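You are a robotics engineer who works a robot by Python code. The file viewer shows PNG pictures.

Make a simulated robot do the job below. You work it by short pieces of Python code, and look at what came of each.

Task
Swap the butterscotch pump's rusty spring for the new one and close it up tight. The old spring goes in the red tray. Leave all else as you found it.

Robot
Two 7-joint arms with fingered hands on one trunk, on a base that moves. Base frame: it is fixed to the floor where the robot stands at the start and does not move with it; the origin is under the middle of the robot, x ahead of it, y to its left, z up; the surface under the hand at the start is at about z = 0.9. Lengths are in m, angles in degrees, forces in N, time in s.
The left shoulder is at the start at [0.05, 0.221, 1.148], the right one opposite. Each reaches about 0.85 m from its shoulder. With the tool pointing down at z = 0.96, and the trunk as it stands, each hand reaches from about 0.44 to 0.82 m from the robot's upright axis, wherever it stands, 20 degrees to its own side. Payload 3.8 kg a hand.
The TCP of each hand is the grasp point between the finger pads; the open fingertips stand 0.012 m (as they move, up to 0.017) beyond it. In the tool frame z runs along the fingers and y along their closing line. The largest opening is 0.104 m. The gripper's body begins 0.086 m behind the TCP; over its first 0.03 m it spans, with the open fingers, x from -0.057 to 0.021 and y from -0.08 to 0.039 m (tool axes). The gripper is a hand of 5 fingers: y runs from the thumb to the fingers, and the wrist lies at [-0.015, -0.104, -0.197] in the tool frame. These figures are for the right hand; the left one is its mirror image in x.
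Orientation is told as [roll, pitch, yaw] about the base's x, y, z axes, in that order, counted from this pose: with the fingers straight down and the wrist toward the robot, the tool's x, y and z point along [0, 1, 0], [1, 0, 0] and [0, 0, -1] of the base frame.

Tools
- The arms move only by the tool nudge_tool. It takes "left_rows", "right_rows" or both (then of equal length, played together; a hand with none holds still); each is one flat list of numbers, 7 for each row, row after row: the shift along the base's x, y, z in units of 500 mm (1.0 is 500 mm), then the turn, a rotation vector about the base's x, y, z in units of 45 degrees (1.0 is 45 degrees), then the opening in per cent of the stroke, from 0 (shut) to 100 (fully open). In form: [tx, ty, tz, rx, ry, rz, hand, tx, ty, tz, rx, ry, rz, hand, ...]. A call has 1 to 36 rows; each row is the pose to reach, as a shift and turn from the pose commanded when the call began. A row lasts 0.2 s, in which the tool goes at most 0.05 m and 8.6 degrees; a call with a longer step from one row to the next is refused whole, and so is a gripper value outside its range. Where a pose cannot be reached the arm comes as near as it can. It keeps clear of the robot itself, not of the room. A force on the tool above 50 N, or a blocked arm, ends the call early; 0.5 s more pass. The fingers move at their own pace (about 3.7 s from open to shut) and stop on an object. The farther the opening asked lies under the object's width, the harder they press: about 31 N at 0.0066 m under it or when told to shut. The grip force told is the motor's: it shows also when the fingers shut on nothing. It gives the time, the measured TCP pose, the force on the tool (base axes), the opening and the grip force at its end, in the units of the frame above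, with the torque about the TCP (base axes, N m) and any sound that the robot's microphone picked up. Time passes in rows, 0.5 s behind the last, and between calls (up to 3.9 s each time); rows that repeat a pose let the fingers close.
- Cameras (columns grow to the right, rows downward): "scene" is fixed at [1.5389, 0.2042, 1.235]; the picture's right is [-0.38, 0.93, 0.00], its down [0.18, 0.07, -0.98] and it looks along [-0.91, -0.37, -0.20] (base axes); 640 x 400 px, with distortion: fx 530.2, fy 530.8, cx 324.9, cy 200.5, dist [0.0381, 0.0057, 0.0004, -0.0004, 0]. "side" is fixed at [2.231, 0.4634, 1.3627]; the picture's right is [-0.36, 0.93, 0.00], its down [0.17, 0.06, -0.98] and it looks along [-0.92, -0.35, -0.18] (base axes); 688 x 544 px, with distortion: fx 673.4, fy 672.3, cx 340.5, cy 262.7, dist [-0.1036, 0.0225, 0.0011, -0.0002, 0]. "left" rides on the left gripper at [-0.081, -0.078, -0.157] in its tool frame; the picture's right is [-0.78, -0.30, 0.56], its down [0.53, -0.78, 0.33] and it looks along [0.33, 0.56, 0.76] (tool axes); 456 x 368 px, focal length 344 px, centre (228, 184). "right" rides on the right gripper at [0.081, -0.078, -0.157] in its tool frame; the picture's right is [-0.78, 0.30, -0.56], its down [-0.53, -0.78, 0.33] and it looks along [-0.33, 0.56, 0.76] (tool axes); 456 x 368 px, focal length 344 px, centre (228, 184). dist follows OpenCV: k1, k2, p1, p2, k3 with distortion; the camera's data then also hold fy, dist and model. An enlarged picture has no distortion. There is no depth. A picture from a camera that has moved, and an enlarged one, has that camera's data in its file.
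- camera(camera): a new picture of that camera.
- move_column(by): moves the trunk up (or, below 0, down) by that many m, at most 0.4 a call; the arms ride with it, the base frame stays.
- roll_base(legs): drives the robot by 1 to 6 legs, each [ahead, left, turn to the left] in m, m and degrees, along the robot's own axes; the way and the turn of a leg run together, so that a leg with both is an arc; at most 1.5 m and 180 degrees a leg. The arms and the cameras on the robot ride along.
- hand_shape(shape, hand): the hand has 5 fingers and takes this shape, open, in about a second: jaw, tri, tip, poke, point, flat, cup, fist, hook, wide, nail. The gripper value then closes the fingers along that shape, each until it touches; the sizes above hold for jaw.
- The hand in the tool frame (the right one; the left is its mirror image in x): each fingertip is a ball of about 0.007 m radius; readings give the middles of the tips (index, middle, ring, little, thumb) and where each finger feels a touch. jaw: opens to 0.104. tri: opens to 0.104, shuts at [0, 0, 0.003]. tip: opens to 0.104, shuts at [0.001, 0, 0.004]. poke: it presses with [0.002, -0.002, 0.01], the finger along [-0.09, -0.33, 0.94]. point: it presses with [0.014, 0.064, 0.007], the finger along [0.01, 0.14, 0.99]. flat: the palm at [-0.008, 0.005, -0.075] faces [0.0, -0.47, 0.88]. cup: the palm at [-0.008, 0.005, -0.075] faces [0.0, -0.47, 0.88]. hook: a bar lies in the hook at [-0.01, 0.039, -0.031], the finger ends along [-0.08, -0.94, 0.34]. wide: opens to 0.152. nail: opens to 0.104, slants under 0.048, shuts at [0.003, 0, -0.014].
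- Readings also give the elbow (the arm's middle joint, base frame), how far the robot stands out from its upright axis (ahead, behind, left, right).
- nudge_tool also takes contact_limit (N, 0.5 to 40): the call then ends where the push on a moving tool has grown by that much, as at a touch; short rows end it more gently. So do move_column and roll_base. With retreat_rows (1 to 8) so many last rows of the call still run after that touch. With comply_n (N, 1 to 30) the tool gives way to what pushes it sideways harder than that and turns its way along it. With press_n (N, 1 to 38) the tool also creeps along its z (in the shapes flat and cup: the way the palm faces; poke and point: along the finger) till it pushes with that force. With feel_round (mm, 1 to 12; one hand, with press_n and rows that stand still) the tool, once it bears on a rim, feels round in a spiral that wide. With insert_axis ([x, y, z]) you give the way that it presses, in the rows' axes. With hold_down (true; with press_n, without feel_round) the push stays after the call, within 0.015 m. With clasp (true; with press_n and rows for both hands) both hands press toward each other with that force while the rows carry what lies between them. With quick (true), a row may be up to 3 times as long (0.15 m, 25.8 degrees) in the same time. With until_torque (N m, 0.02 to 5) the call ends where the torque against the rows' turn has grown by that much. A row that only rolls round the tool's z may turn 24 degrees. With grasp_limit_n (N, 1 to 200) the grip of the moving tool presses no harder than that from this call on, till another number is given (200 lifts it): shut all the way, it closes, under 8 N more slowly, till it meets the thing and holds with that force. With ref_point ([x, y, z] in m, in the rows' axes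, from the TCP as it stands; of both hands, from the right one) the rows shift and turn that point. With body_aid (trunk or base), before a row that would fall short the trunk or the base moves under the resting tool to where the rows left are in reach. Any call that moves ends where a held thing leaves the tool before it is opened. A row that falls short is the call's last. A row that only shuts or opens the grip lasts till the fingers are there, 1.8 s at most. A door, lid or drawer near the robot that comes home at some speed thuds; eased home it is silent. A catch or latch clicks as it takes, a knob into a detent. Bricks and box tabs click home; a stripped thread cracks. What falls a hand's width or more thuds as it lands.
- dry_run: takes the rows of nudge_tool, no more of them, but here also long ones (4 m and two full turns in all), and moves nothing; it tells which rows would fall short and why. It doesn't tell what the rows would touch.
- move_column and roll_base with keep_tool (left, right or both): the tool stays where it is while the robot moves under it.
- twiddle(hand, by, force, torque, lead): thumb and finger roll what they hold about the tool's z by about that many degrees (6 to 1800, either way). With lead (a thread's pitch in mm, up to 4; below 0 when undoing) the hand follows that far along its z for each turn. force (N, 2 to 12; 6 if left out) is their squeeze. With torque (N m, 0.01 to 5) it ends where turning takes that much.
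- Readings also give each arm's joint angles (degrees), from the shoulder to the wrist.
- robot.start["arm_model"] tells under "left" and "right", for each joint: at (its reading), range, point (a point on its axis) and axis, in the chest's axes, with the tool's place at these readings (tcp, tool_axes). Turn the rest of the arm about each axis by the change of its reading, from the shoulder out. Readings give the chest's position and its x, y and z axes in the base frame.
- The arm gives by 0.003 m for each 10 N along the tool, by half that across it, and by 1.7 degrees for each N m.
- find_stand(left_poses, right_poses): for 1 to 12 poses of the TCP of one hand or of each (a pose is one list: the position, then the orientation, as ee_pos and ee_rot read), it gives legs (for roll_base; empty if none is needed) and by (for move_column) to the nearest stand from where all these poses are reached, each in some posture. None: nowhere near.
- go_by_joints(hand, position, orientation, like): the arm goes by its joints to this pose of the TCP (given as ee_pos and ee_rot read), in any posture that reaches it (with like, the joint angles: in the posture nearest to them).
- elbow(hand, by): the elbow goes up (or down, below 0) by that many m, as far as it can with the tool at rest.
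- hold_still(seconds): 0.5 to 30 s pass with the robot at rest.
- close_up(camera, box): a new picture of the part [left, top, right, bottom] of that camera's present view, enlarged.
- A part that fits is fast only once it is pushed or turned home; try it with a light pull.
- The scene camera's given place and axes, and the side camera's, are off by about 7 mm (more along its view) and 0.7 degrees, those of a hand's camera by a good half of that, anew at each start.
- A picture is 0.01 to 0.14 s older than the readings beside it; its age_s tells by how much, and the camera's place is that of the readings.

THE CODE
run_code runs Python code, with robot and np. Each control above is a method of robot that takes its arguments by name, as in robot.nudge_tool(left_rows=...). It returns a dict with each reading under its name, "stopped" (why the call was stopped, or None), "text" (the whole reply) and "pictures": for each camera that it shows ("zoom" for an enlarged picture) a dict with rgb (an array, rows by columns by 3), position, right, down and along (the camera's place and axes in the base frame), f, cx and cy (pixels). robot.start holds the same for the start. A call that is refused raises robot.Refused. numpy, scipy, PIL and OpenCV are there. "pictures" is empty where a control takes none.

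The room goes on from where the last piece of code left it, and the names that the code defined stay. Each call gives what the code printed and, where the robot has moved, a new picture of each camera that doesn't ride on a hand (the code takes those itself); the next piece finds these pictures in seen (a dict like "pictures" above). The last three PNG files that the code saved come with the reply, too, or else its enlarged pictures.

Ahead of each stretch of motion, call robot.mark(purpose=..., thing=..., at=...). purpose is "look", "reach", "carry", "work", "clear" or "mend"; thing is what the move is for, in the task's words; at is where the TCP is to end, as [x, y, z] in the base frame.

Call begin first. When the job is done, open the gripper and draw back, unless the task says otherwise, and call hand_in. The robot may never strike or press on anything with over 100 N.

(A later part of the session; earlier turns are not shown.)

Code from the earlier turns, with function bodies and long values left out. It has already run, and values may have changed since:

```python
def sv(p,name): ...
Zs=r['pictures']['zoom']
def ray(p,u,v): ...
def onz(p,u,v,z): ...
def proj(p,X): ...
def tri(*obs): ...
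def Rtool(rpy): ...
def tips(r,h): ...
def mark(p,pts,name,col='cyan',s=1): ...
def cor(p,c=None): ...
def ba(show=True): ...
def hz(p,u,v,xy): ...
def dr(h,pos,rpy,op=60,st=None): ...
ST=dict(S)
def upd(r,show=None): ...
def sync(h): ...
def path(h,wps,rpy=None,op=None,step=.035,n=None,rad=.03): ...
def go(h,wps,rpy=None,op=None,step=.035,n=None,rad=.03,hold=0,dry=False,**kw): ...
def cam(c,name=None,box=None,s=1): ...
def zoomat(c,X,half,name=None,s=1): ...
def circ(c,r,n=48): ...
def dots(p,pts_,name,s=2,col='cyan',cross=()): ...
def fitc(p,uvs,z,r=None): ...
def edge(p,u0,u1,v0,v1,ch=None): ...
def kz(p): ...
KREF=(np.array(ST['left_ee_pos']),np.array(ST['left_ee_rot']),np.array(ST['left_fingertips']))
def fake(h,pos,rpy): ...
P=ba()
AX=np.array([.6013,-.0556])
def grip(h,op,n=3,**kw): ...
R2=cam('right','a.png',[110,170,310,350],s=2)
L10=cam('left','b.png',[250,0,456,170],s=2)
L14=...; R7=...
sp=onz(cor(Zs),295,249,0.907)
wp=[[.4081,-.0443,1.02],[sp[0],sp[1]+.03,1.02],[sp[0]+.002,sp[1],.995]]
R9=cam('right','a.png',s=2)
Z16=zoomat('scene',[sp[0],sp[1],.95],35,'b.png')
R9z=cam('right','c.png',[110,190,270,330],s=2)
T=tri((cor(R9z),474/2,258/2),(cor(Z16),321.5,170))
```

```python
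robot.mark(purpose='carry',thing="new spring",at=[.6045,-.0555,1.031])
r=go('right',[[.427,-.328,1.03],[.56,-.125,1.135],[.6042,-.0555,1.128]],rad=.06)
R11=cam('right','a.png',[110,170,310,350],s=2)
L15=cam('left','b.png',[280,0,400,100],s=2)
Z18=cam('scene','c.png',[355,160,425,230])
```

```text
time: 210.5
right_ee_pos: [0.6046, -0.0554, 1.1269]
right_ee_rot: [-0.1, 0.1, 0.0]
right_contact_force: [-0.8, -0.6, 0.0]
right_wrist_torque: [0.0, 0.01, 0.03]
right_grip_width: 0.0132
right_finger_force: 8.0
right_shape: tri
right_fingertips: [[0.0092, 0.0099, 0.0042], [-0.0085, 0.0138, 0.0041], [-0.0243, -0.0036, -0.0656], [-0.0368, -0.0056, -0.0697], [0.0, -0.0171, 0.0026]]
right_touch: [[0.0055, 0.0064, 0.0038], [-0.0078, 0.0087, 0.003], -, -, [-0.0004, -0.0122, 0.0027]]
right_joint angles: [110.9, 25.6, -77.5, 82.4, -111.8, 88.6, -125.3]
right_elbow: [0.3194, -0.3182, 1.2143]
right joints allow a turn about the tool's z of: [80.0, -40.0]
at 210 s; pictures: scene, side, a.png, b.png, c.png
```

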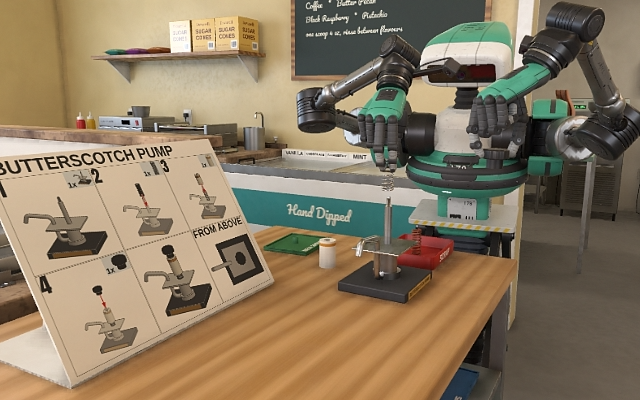

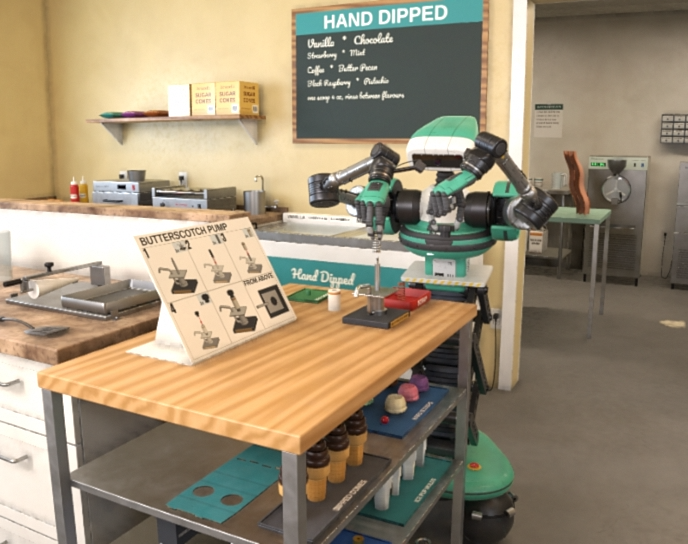

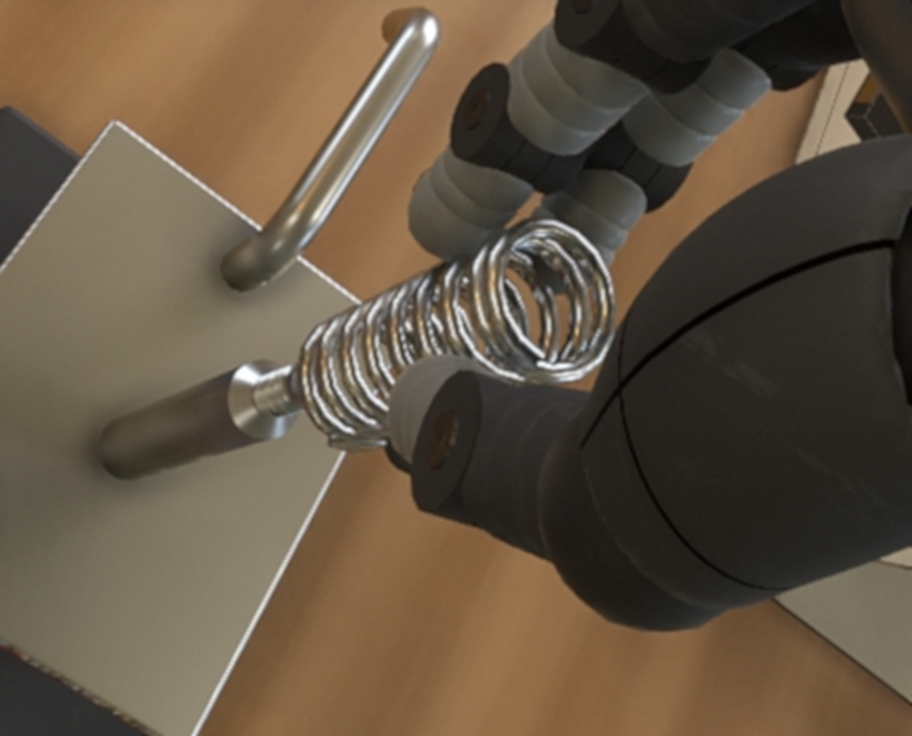

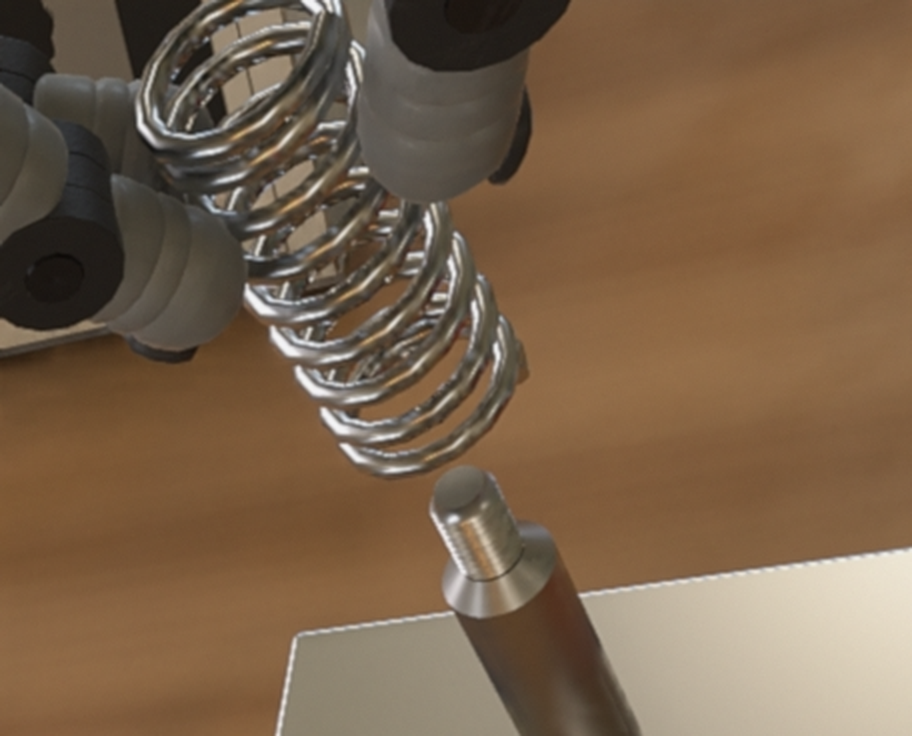

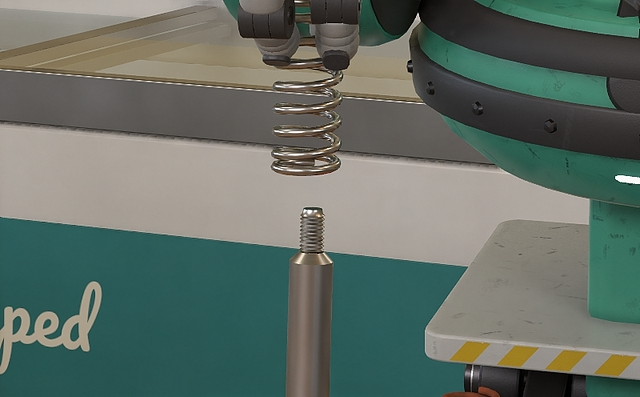

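```python
stud=tri((cor(L15),458/2,489/2),(cor(Z18),312.5,210)); print('stud',stud)
top=tri((cor(R11),541/2,300/2),(cor(L15),241/2,68/2)); print('top',top)
bot=tri((cor(R11),358/2,384/2),(cor(L15),428/2,392/2),(cor(Z18),306,166)); print('bot',bot)
dots(L15,circ(top[0],.0113)+circ(bot[0],.0113),'a.png',cross=[[*stud[0][:2],bot[0][2]]])
dots(R11,circ(top[0],.0113)+circ(bot[0],.0113),'b.png',cross=[[*stud[0][:2],bot[0][2]],stud[0]])
dots(Z18,circ(top[0],.0113)+circ(bot[0],.0113)+circ((bot[0]+top[0])/2,.0113),'c.png',cross=[[*stud[0][:2],bot[0][2]]])
```

```text
stud (array([ 0.6014, -0.0556,  1.0683]), [array([-0.2, -0.4]), array([0.3, 0.1])])
top (array([ 0.6019, -0.0556,  1.1389]), [array([-0.6,  0.8]), array([-1.3, -0.2])])
bot (array([ 0.601 , -0.0586,  1.0825]), [array([-1. ,  0.8]), array([-1.3,  0.5]), array([-0.7, -0.7])])
at 210 s; pictures: a.png, b.png, c.png
```

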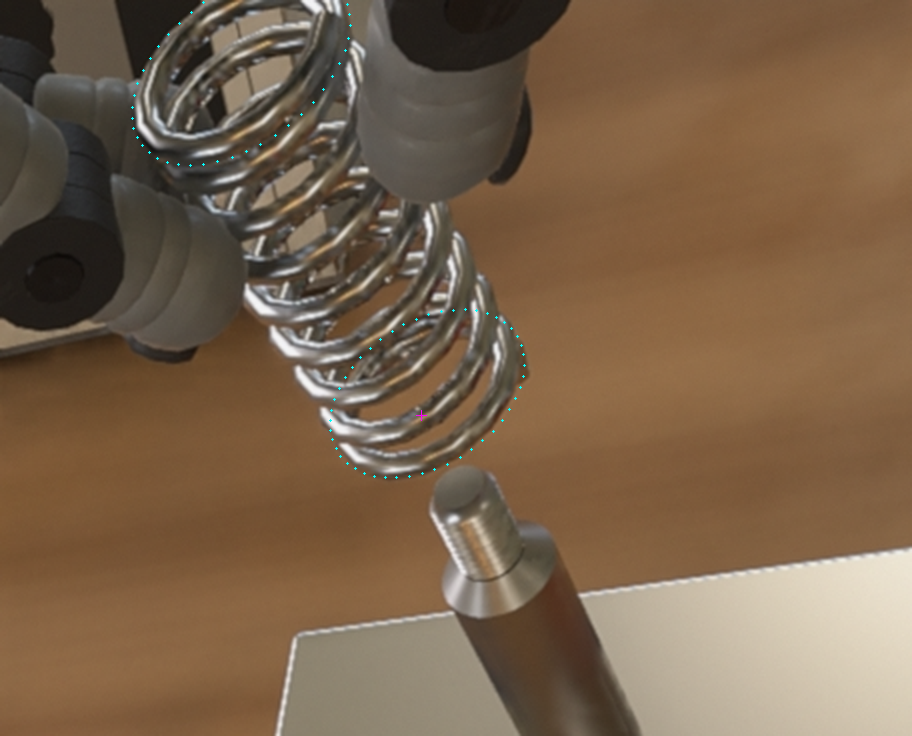

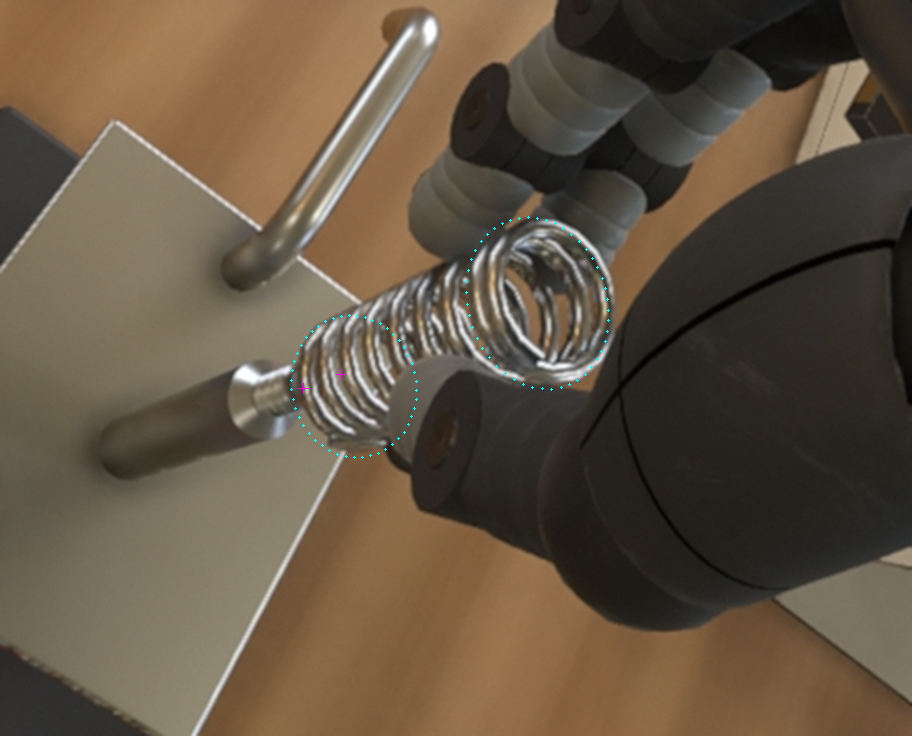

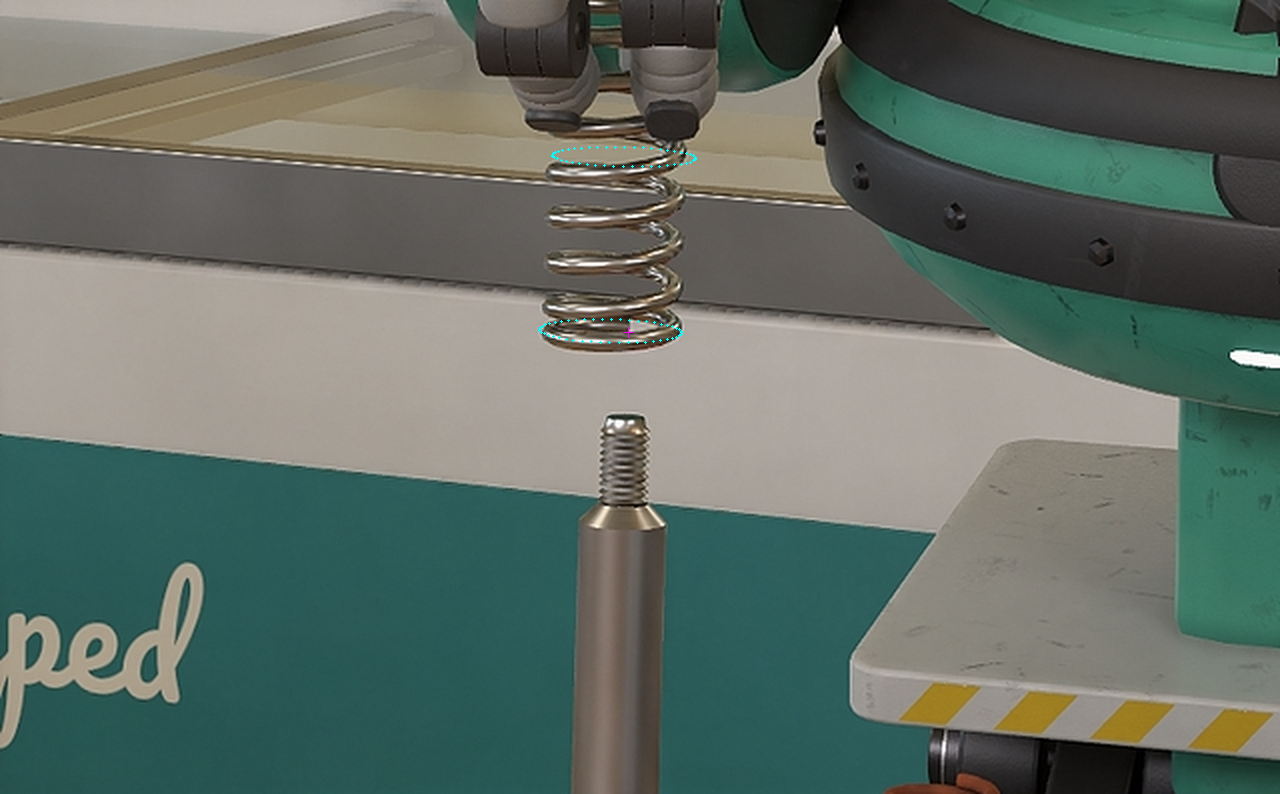

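```python
robot.mark(purpose='carry',thing="new spring",at=[.604,-.053,1.029])
r=go('right',[[.6040,-.0530,1.119],[.6040,-.0530,1.025]],step=.012,rad=.004,contact_limit=3)
R12=cam('right','a.png',[110,170,310,350],s=2)
L16=cam('left','b.png',[250,0,456,170],s=2)
Z19=cam('scene','c.png',[355,180,425,250])
```

```text
time: 215.3
right_ee_pos: [0.6034, -0.053, 1.0291]
right_ee_rot: [0.0, 0.0, 0.0]
right_contact_force: [-0.2, 0.6, 0.5]
right_wrist_torque: [-0.03, -0.01, 0.01]
right_grip_width: 0.0132
right_finger_force: 8.1
right_shape: tri
right_fingertips: [[0.0096, 0.0094, 0.0033], [-0.0089, 0.014, 0.0029], [-0.0243, -0.0036, -0.0656], [-0.0368, -0.0056, -0.0697], [-0.0012, -0.0186, 0.0027]]
right_touch: [[0.0053, 0.0049, 0.0038], [-0.0079, 0.0092, 0.0036], -, -, [-0.0008, -0.0125, 0.003]]
right_joint angles: [102.5, 29.1, -82.6, 90.1, -118.5, 81.4, -118.7]
right_elbow: [0.3182, -0.3338, 1.1701]
right joints allow a turn about the tool's z of: [90.0, -40.0]
stopped in row 12 (right hand): the force on the tool changed by as much as was asked; the commanded pose now lies on the row's line, as far along as the tool got
at 215 s; pictures: scene, side, a.png, b.png, c.png
```

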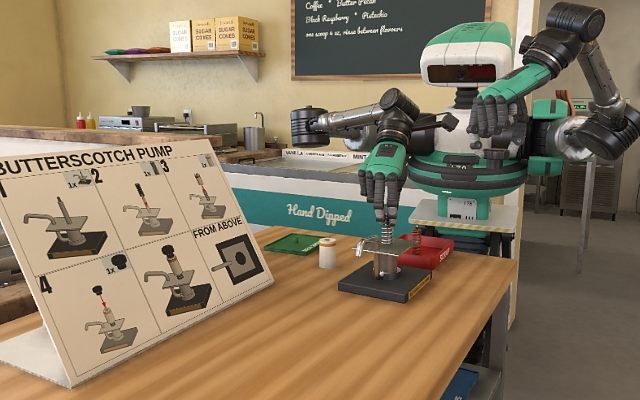

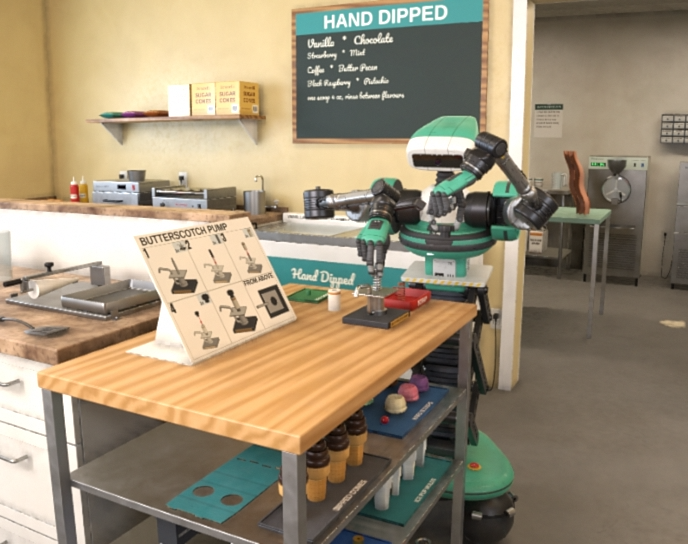

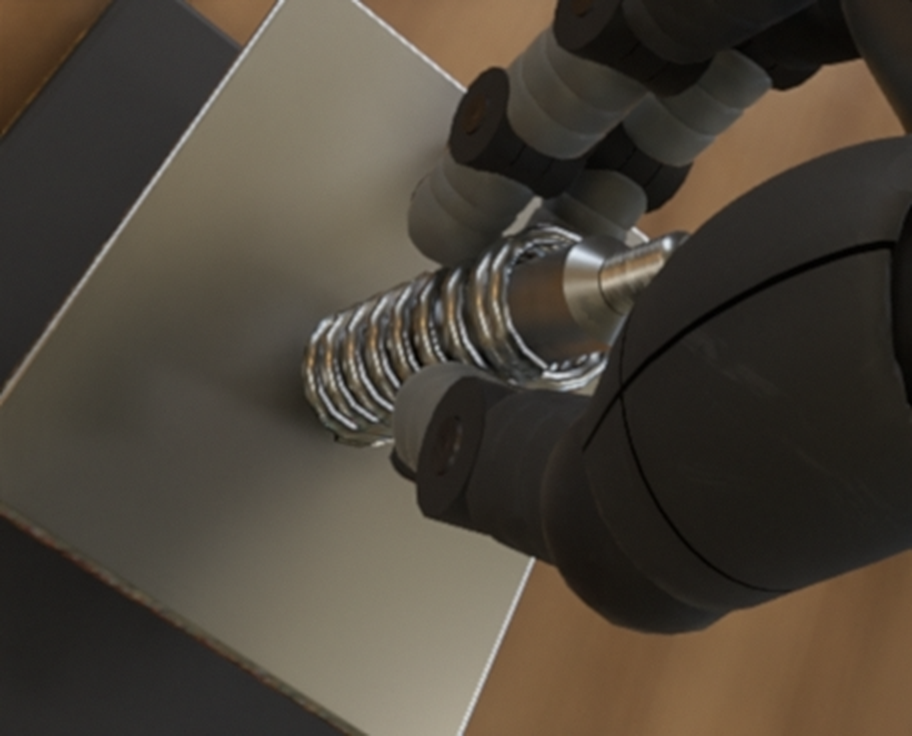

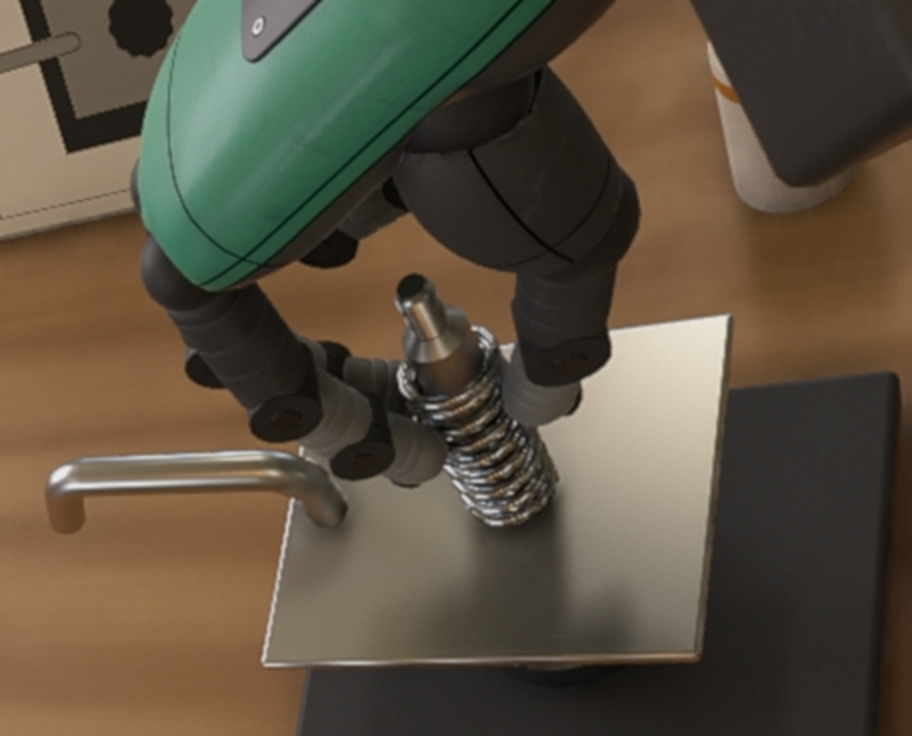

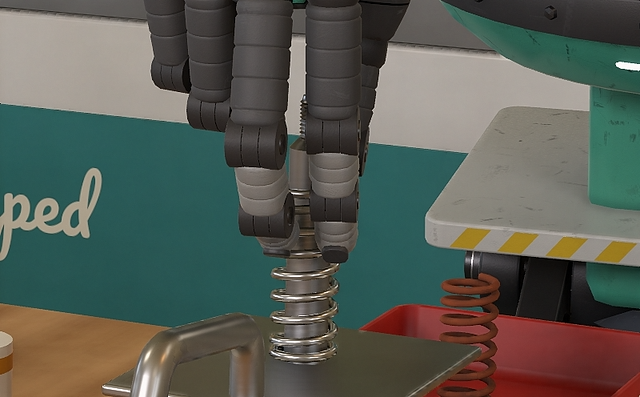

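```python
robot.mark(purpose='clear',thing="new spring",at=[.603,-.053,1.09])
r=grip('right',36,n=1)
robot.mark(purpose='reach',thing="pump's white sleeve",at=[.5405,-.2,.9435])
r=go('right',[[.6034,-.053,1.098],[.575,-.12,1.098],[.5405,-.200,1.03],[.5405,-.200,.9435]],op=48,rad=.03,step=.03)
R13=cam('right','a.png',[110,170,310,350],s=2)
Z20=cam('scene','c.png',[355,180,425,250])
```

```text
time: 217.0
right_ee_pos: [0.6031, -0.0535, 1.0286]
right_ee_rot: [0.0, 0.1, 0.0]
right_contact_force: [-0.3, -0.3, -0.6]
right_mean force: [-0.17, 0.29, 0.15]
right_wrist_torque: [0.0, 0.0, 0.01]
right_grip_width: 0.0364
right_finger_force: 0.1
right_shape: tri
right_fingertips: [[0.0089, 0.0251, 0.0041], [-0.0089, 0.0242, 0.0037], [-0.0245, -0.007, -0.0559], [-0.0357, -0.0099, -0.062], [-0.0001, -0.0274, 0.0025]]
right_joint angles: [102.4, 29.2, -82.6, 90.2, -118.5, 81.3, -118.7]
right_elbow: [0.3164, -0.3397, 1.1694]
right joints allow a turn about the tool's z of: [90.0, -40.0]
time: 220.4
right_ee_pos: [0.5402, -0.2003, 0.9422]
right_ee_rot: [0.0, 0.1, 0.0]
right_contact_force: [0.1, 0.4, 0.7]
right_wrist_torque: [0.01, -0.02, 0.0]
right_grip_width: 0.0479
right_finger_force: 0.1
right_shape: tri
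right_fingertips: [[0.009, 0.0314, 0.0042], [-0.0092, 0.0325, 0.0039], [-0.0245, -0.007, -0.0559], [-0.0357, -0.0099, -0.062], [0.0003, -0.0333, 0.0027]]
right_joint angles: [91.1, 60.8, -83.0, 114.7, -123.6, 71.0, -121.7]
right_elbow: [0.22, -0.4626, 1.1267]
right joints allow a turn about the tool's z of: [320.0, -30.0]
at 220 s; pictures: scene, side, a.png, c.png
```

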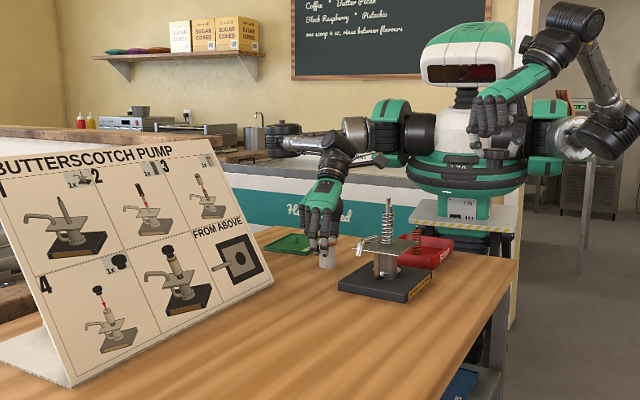

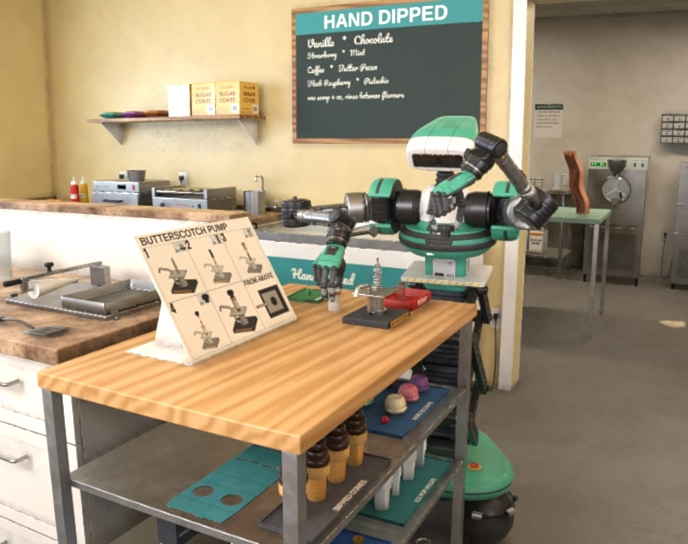

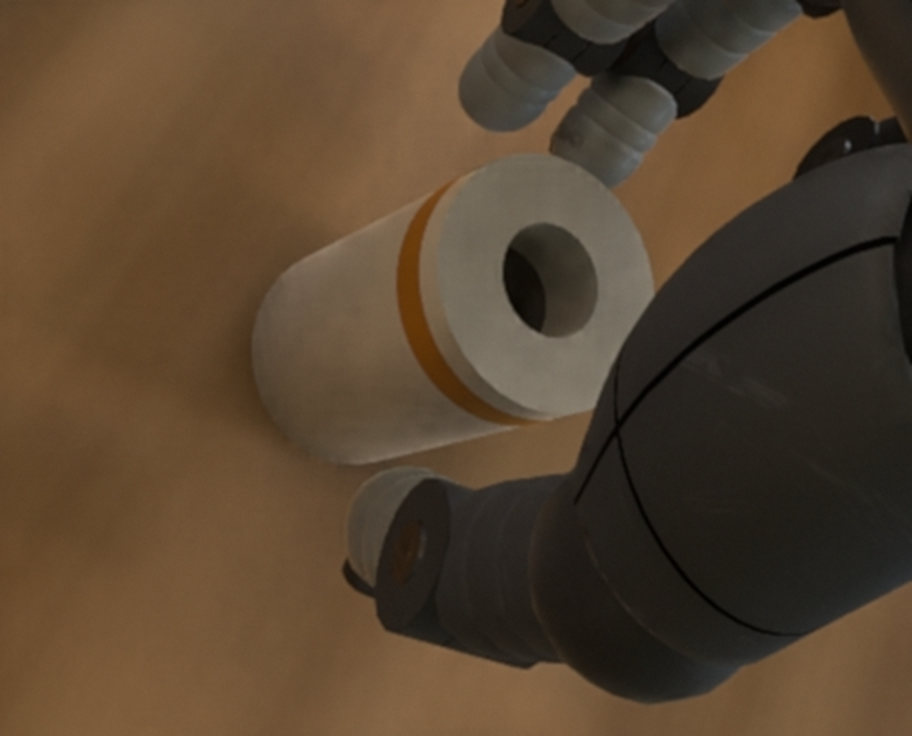

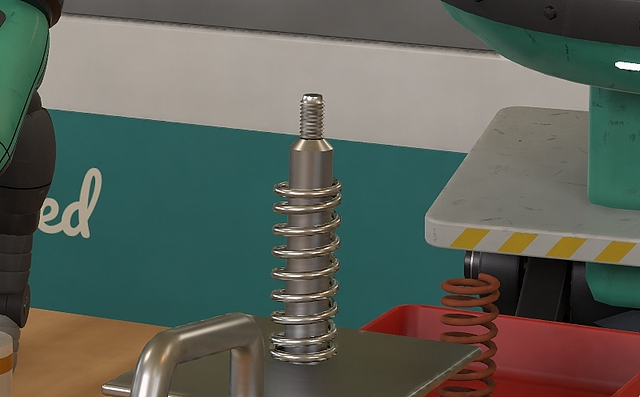

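```python
r=grip('right',0,n=1,grasp_limit_n=8)
if ST['right_finger_force']<3: r=grip('right',0,n=1)
robot.mark(purpose='carry',thing="pump's white sleeve",at=[.601,-.056,1.041])
r=go('right',[[.5405,-.2,1.05],[.578,-.112,1.126],[.6015,-.056,1.122]],rad=.05)
R14=cam('right','a.png',[110,170,310,350],s=2)
L17=cam('left','b.png',[280,0,400,100],s=2)
Z21=cam('scene','c.png',[355,160,425,230])
```

```text
time: 222.1
right_ee_pos: [0.5403, -0.2002, 0.9424]
right_ee_rot: [0.0, 0.1, 0.0]
right_contact_force: [0.7, -0.4, 0.7]
right_mean force: [0.03, 0.09, 0.07]
right_wrist_torque: [0.02, 0.02, 0.01]
right_grip_width: 0.0268
right_finger_force: 7.6
right_shape: tri
right_fingertips: [[0.0089, 0.0203, 0.0039], [-0.0092, 0.0204, 0.0043], [-0.0243, -0.0067, -0.0601], [-0.0358, -0.0085, -0.0665], [-0.0003, -0.0216, 0.0029]]
right_touch: [[0.0085, 0.0163, 0.0038], [-0.0066, 0.0165, 0.0032], -, -, [0.0001, -0.0167, 0.003]]
right_joint angles: [91.1, 60.8, -83.0, 114.7, -123.6, 71.0, -121.7]
right_elbow: [0.22, -0.4626, 1.1267]
right joints allow a turn about the tool's z of: [320.0, -30.0]
time: 224.9
right_ee_pos: [0.6018, -0.0559, 1.1208]
right_ee_rot: [-0.1, 0.1, 0.0]
right_contact_force: [-0.7, 0.0, -0.8]
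right_wrist_torque: [-0.01, 0.01, -0.03]
right_grip_width: 0.0262
right_finger_force: 8.0
right_shape: tri
right_fingertips: [[0.0089, 0.0203, 0.0039], [-0.0092, 0.0204, 0.0043], [-0.0257, -0.0051, -0.0655], [-0.0368, -0.0052, -0.0702], [-0.0004, -0.0217, 0.003]]
right_touch: [[0.008, 0.016, 0.0038], [-0.0062, 0.0164, 0.0041], -, -, [0.0001, -0.017, 0.003]]
right_joint angles: [109.9, 26.2, -77.3, 83.7, -112.4, 88.5, -124.8]
right_elbow: [0.3178, -0.3237, 1.2097]
right joints allow a turn about the tool's z of: [80.0, -40.0]
at 225 s; pictures: scene, side, a.png, b.png, c.png
```

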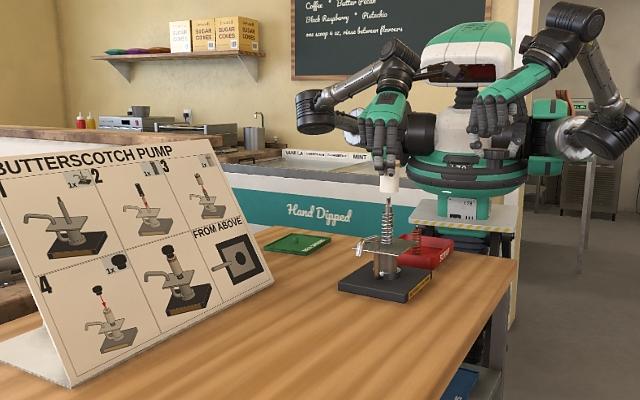

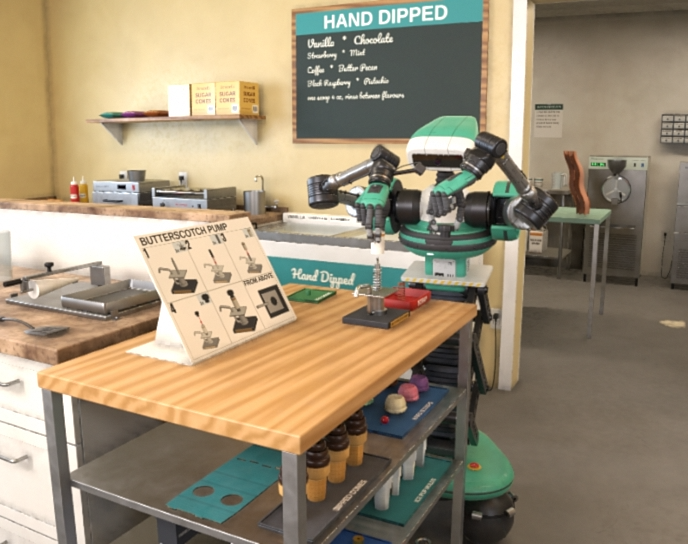

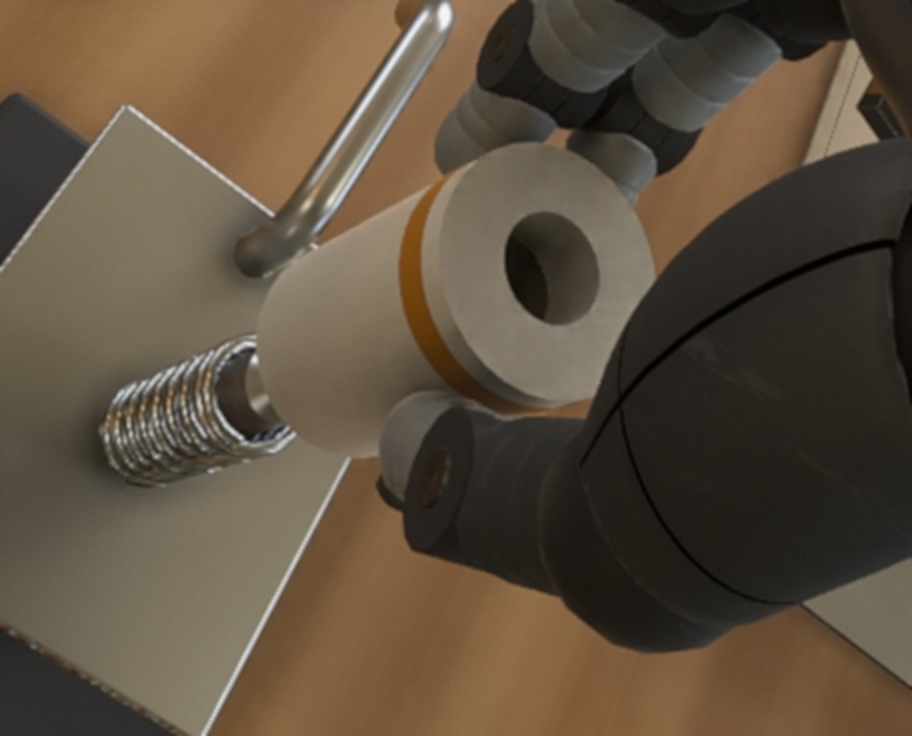

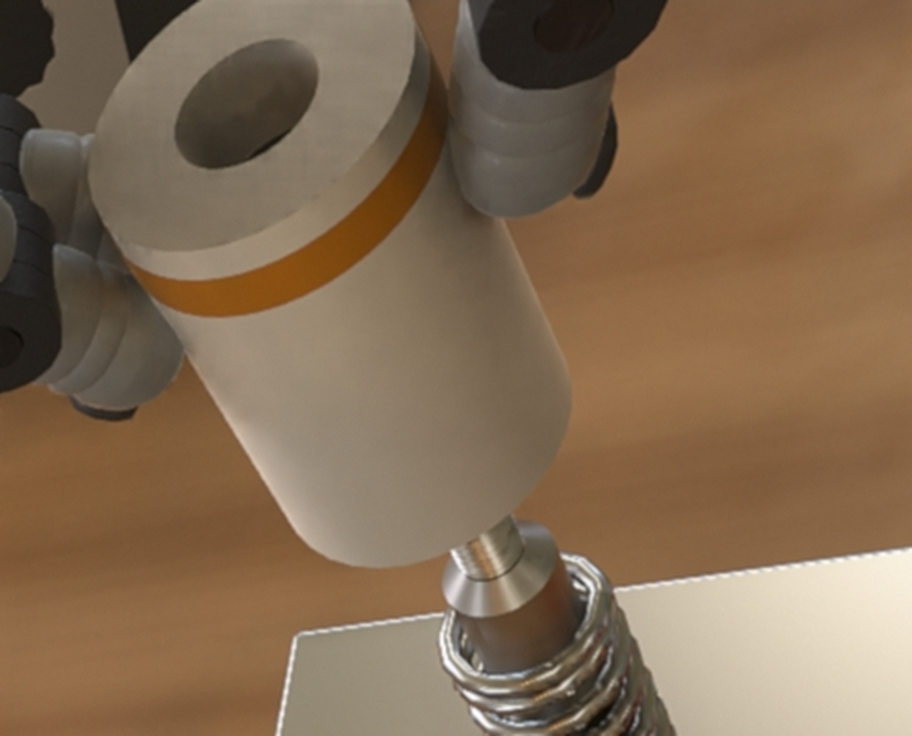

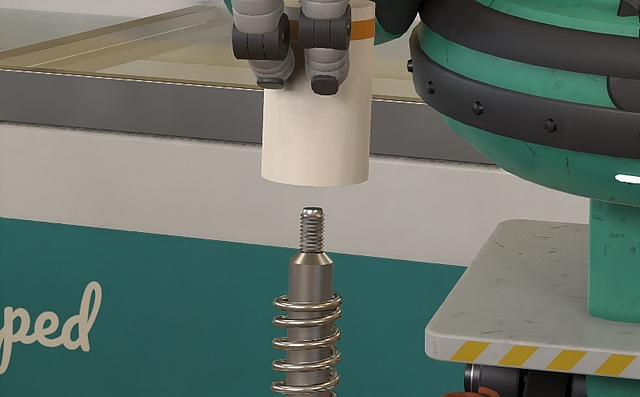

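```python
top=tri((cor(R14),552/2,268/2),(cor(L17),247/2,103/2)); print('top',top)
b0=hz(cor(Z21),315,177,AX); print('bottom (scene)',b0)
print(fitc(L17,np.array([(305,543),(340,563),(380,567),(430,559),(515,510),(555,455),(571,400)])/2,b0[2]))
print(fitc(L17,np.array([(305,543),(340,563),(380,567),(430,559),(515,510),(555,455),(571,400)])/2,b0[2],.0169))
print('spring top',tri((cor(L17),526/2,622/2),(cor(Z21),308,301)))
print('ref top earlier',tri((cor(R2),547/2,276/2),(cor(L10),434/2,322/2)))
```

```text
top (array([ 0.6022, -0.0546,  1.135 ]), [array([ 0.8, -0.9]), array([1.4, 0.3])])
bottom (scene) [ 0.6012 -0.0552  1.0791]
(array([ 0.6024, -0.0547,  0.0169]), np.float64(0.00015487481482444332))
(array([ 0.6024, -0.0547,  0.01  ]), np.float64(0.00014434346543196544))
spring top (array([ 0.6017, -0.0561,  1.0385]), [array([-0.2, -0.5]), array([0.4, 0.1])])
ref top earlier (array([ 0.6004, -0.0548,  1.0561]), [array([ 0.2, -0.1]), array([0.1, 0. ])])
at 225 s; pictures: none, as the robot has not moved
```

```python
r=go('right',[[.6008,-.0567,1.114],[.6008,-.0567,1.038]],step=.012,rad=.004,contact_limit=3)
R15=cam('right','a.png',[110,170,310,350],s=2)
L18=cam('left','b.png',[250,0,456,170],s=2)
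Z22=cam('scene','c.png',[355,180,425,250])
```

```text
time: 229.0
right_ee_pos: [0.6021, -0.0553, 1.0401]
right_ee_rot: [0.0, 0.0, 0.0]
right_contact_force: [0.2, 0.6, -0.3]
right_wrist_torque: [-0.03, -0.04, 0.03]
right_grip_width: 0.0261
right_finger_force: 7.8
right_shape: tri
right_fingertips: [[0.0089, 0.0203, 0.0039], [-0.009, 0.0197, 0.0042], [-0.0248, -0.0036, -0.0651], [-0.0368, -0.0052, -0.0702], [0.0001, -0.0215, 0.0022]]
right_touch: [[0.008, 0.0158, 0.0044], [-0.0071, 0.016, 0.0039], -, -, [0.0011, -0.0171, 0.0025]]
right_joint angles: [103.0, 29.6, -81.4, 90.4, -117.9, 82.5, -119.5]
right_elbow: [0.3183, -0.3382, 1.1754]
right joints allow a turn about the tool's z of: [90.0, -40.0]
stopped in row 10 (right hand): the force on the tool changed by as much as was asked; the commanded pose now lies on the row's line, as far along as the tool got
at 229 s; pictures: scene, side, a.png, b.png, c.png
```

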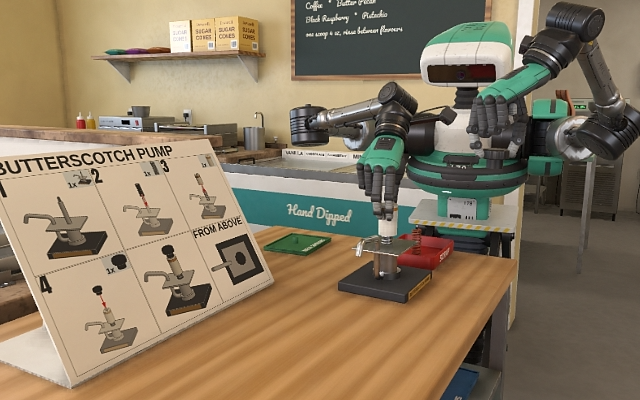

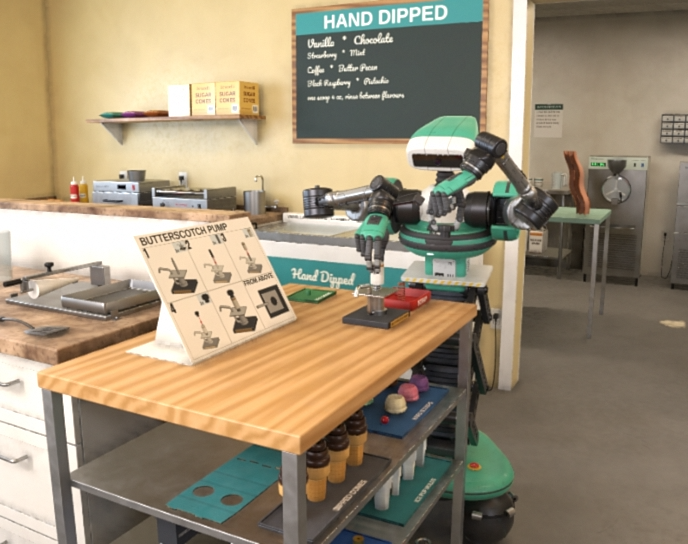

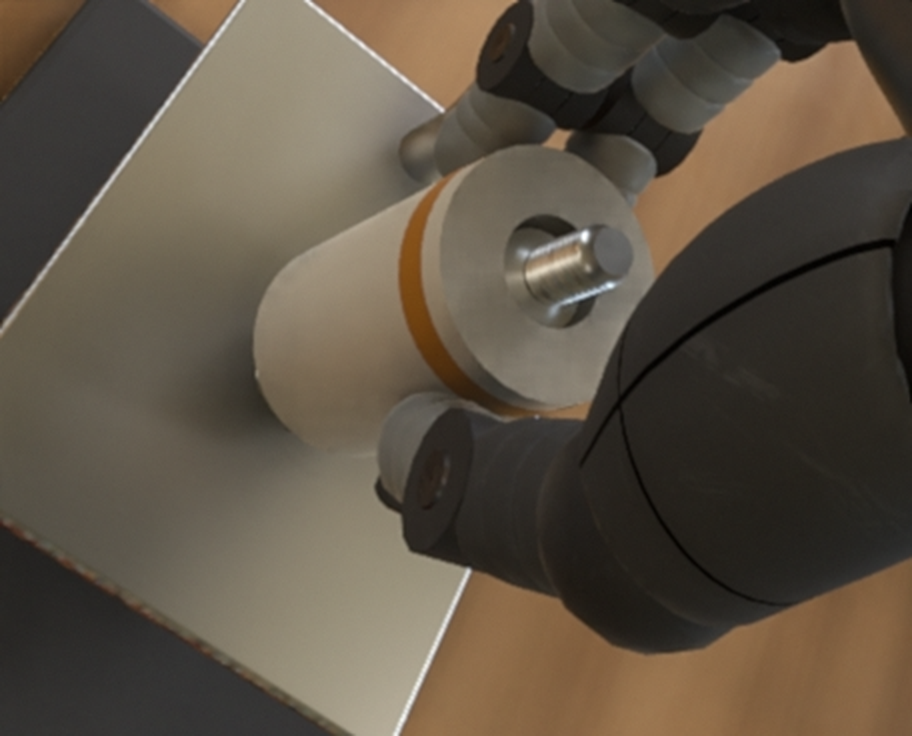

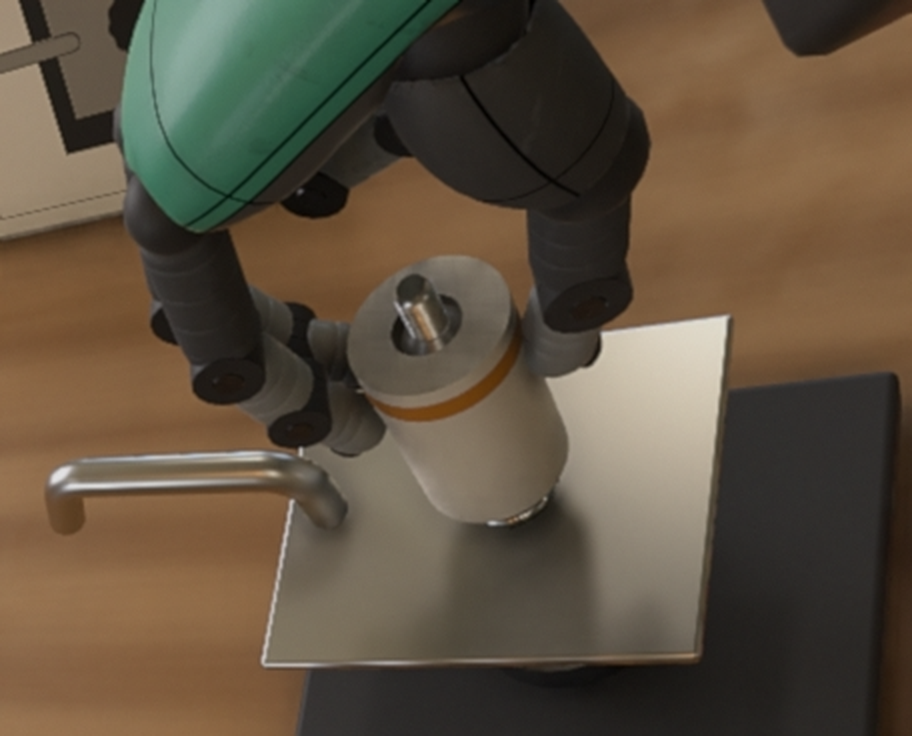

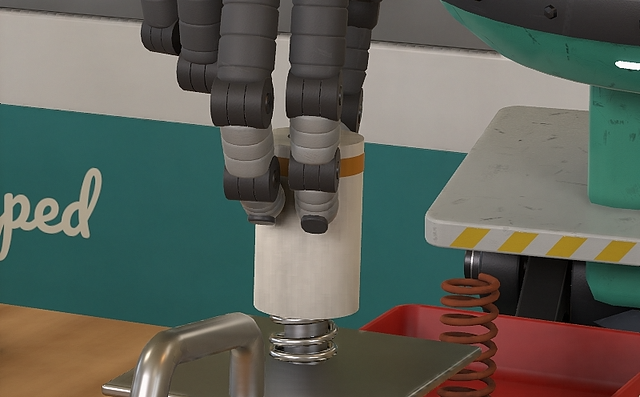

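```python
PK=[.52,-.285,1.13]
print([proj(fake('right',PK,[0,0,15]),[.6,-.056,z]).round() for z in (.98,1.07,1.1)])
robot.mark(purpose='clear',thing="pump's white sleeve",at=PK)
r=grip('right',46,n=1)
wp=[[.6021,-.0553,1.10],[.58,-.12,1.115],PK]
go('right',wp,rpy=[0,0,10],op=70,dry=True)
r=go('right',wp,rpy=[0,0,10],op=70,rad=.03)
robot.mark(purpose='carry',thing="butterscotch pump's knob",at=[.6015,-.055,1.085])
go('left',[[.604,-.04,1.125],[.6012,-.0555,1.106]],rpy=KREF[1],dry=True)
r=go('left',[[.604,-.04,1.125],[.6012,-.0555,1.106]],rpy=KREF[1])
L19=cam('left','a.png',[150,170,350,350],s=2)
Z23=cam('scene','b.png',[355,165,425,235])
R16=cam('right','c.png',s=2)
```

```text
[array([ 8., 43.]), array([ 17., -39.]), array([ 21., -78.])]
time: 230.7
right_ee_pos: [0.602, -0.0568, 1.0407]
right_ee_rot: [0.0, 0.1, 0.0]
right_contact_force: [-0.6, 0.6, -0.2]
right_mean force: [-0.06, -0.03, 0.29]
right_wrist_torque: [-0.01, -0.01, 0.0]
right_grip_width: 0.0471
right_finger_force: 0.0
right_shape: tri
right_fingertips: [[0.0084, 0.0321, 0.0035], [-0.0088, 0.031, 0.0038], [-0.025, -0.0071, -0.0561], [-0.0363, -0.0083, -0.0626], [-0.0004, -0.0324, 0.0033]]
right_joint angles: [102.9, 29.6, -81.4, 90.3, -117.9, 82.5, -119.6]
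right_elbow: [0.3178, -0.3406, 1.1726]
right joints allow a turn about the tool's z of: [90.0, -40.0]
every row is in reach
right fingertips at the last pose, as now bent (base frame): [[0.548, -0.273, 1.126], [0.551, -0.29, 1.126], [0.517, -0.312, 1.186], [0.518, -0.324, 1.193], [0.488, -0.292, 1.127]]
time: 233.6
right_ee_pos: [0.5178, -0.287, 1.1298]
right_ee_rot: [-0.1, 0.1, 10.0]
right_contact_force: [0.5, -0.1, -0.2]
right_wrist_torque: [0.01, -0.02, 0.0]
right_grip_width: 0.0758
right_finger_force: 0.0
right_shape: tri
right_fingertips: [[0.0076, 0.0428, 0.0038], [-0.0092, 0.0445, 0.0039], [-0.025, -0.0071, -0.0561], [-0.0356, -0.008, -0.0614], [0.0009, -0.0452, 0.0018]]
right_joint angles: [105.0, 68.9, -67.3, 105.9, -96.5, 84.4, -153.3]
right_elbow: [0.1798, -0.4829, 1.1708]
right joints allow a turn about the tool's z of: [130.0, -10.0]
every row is in reach
left fingertips at the last pose, as now bent (base frame): [[0.62, -0.041, 1.102], [0.594, -0.049, 1.164], [0.583, -0.036, 1.172], [0.574, -0.027, 1.177], [0.578, -0.071, 1.105]]
time: 237.7
left_ee_pos: [0.6, -0.0558, 1.1056]
left_ee_rot: [-0.7, 0.6, 35.4]
left_contact_force: [0.3, -1.2, -0.4]
left_wrist_torque: [-0.04, 0.04, 0.0]
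left_grip_width: 0.0369
left_finger_force: 8.0
left_shape: tip
left_fingertips: [[0.0009, 0.0248, 0.004], [0.0082, -0.0021, -0.058], [0.0249, -0.0044, -0.0656], [0.0371, -0.0057, -0.0716], [0.0, -0.0257, 0.0024]]
left_touch: [[0.0006, 0.0209, 0.0037], -, -, -, [-0.0002, -0.021, 0.0028]]
left_joint angles: [111.8, -5.6, -80.3, 53.8, 58.7, -105.1, 87.0]
left_elbow: [0.3316, 0.1644, 1.2207]
left joints allow a turn about the tool's z of: [130.0, -20.0]
at 238 s; pictures: scene, side, a.png, b.png, c.png
```

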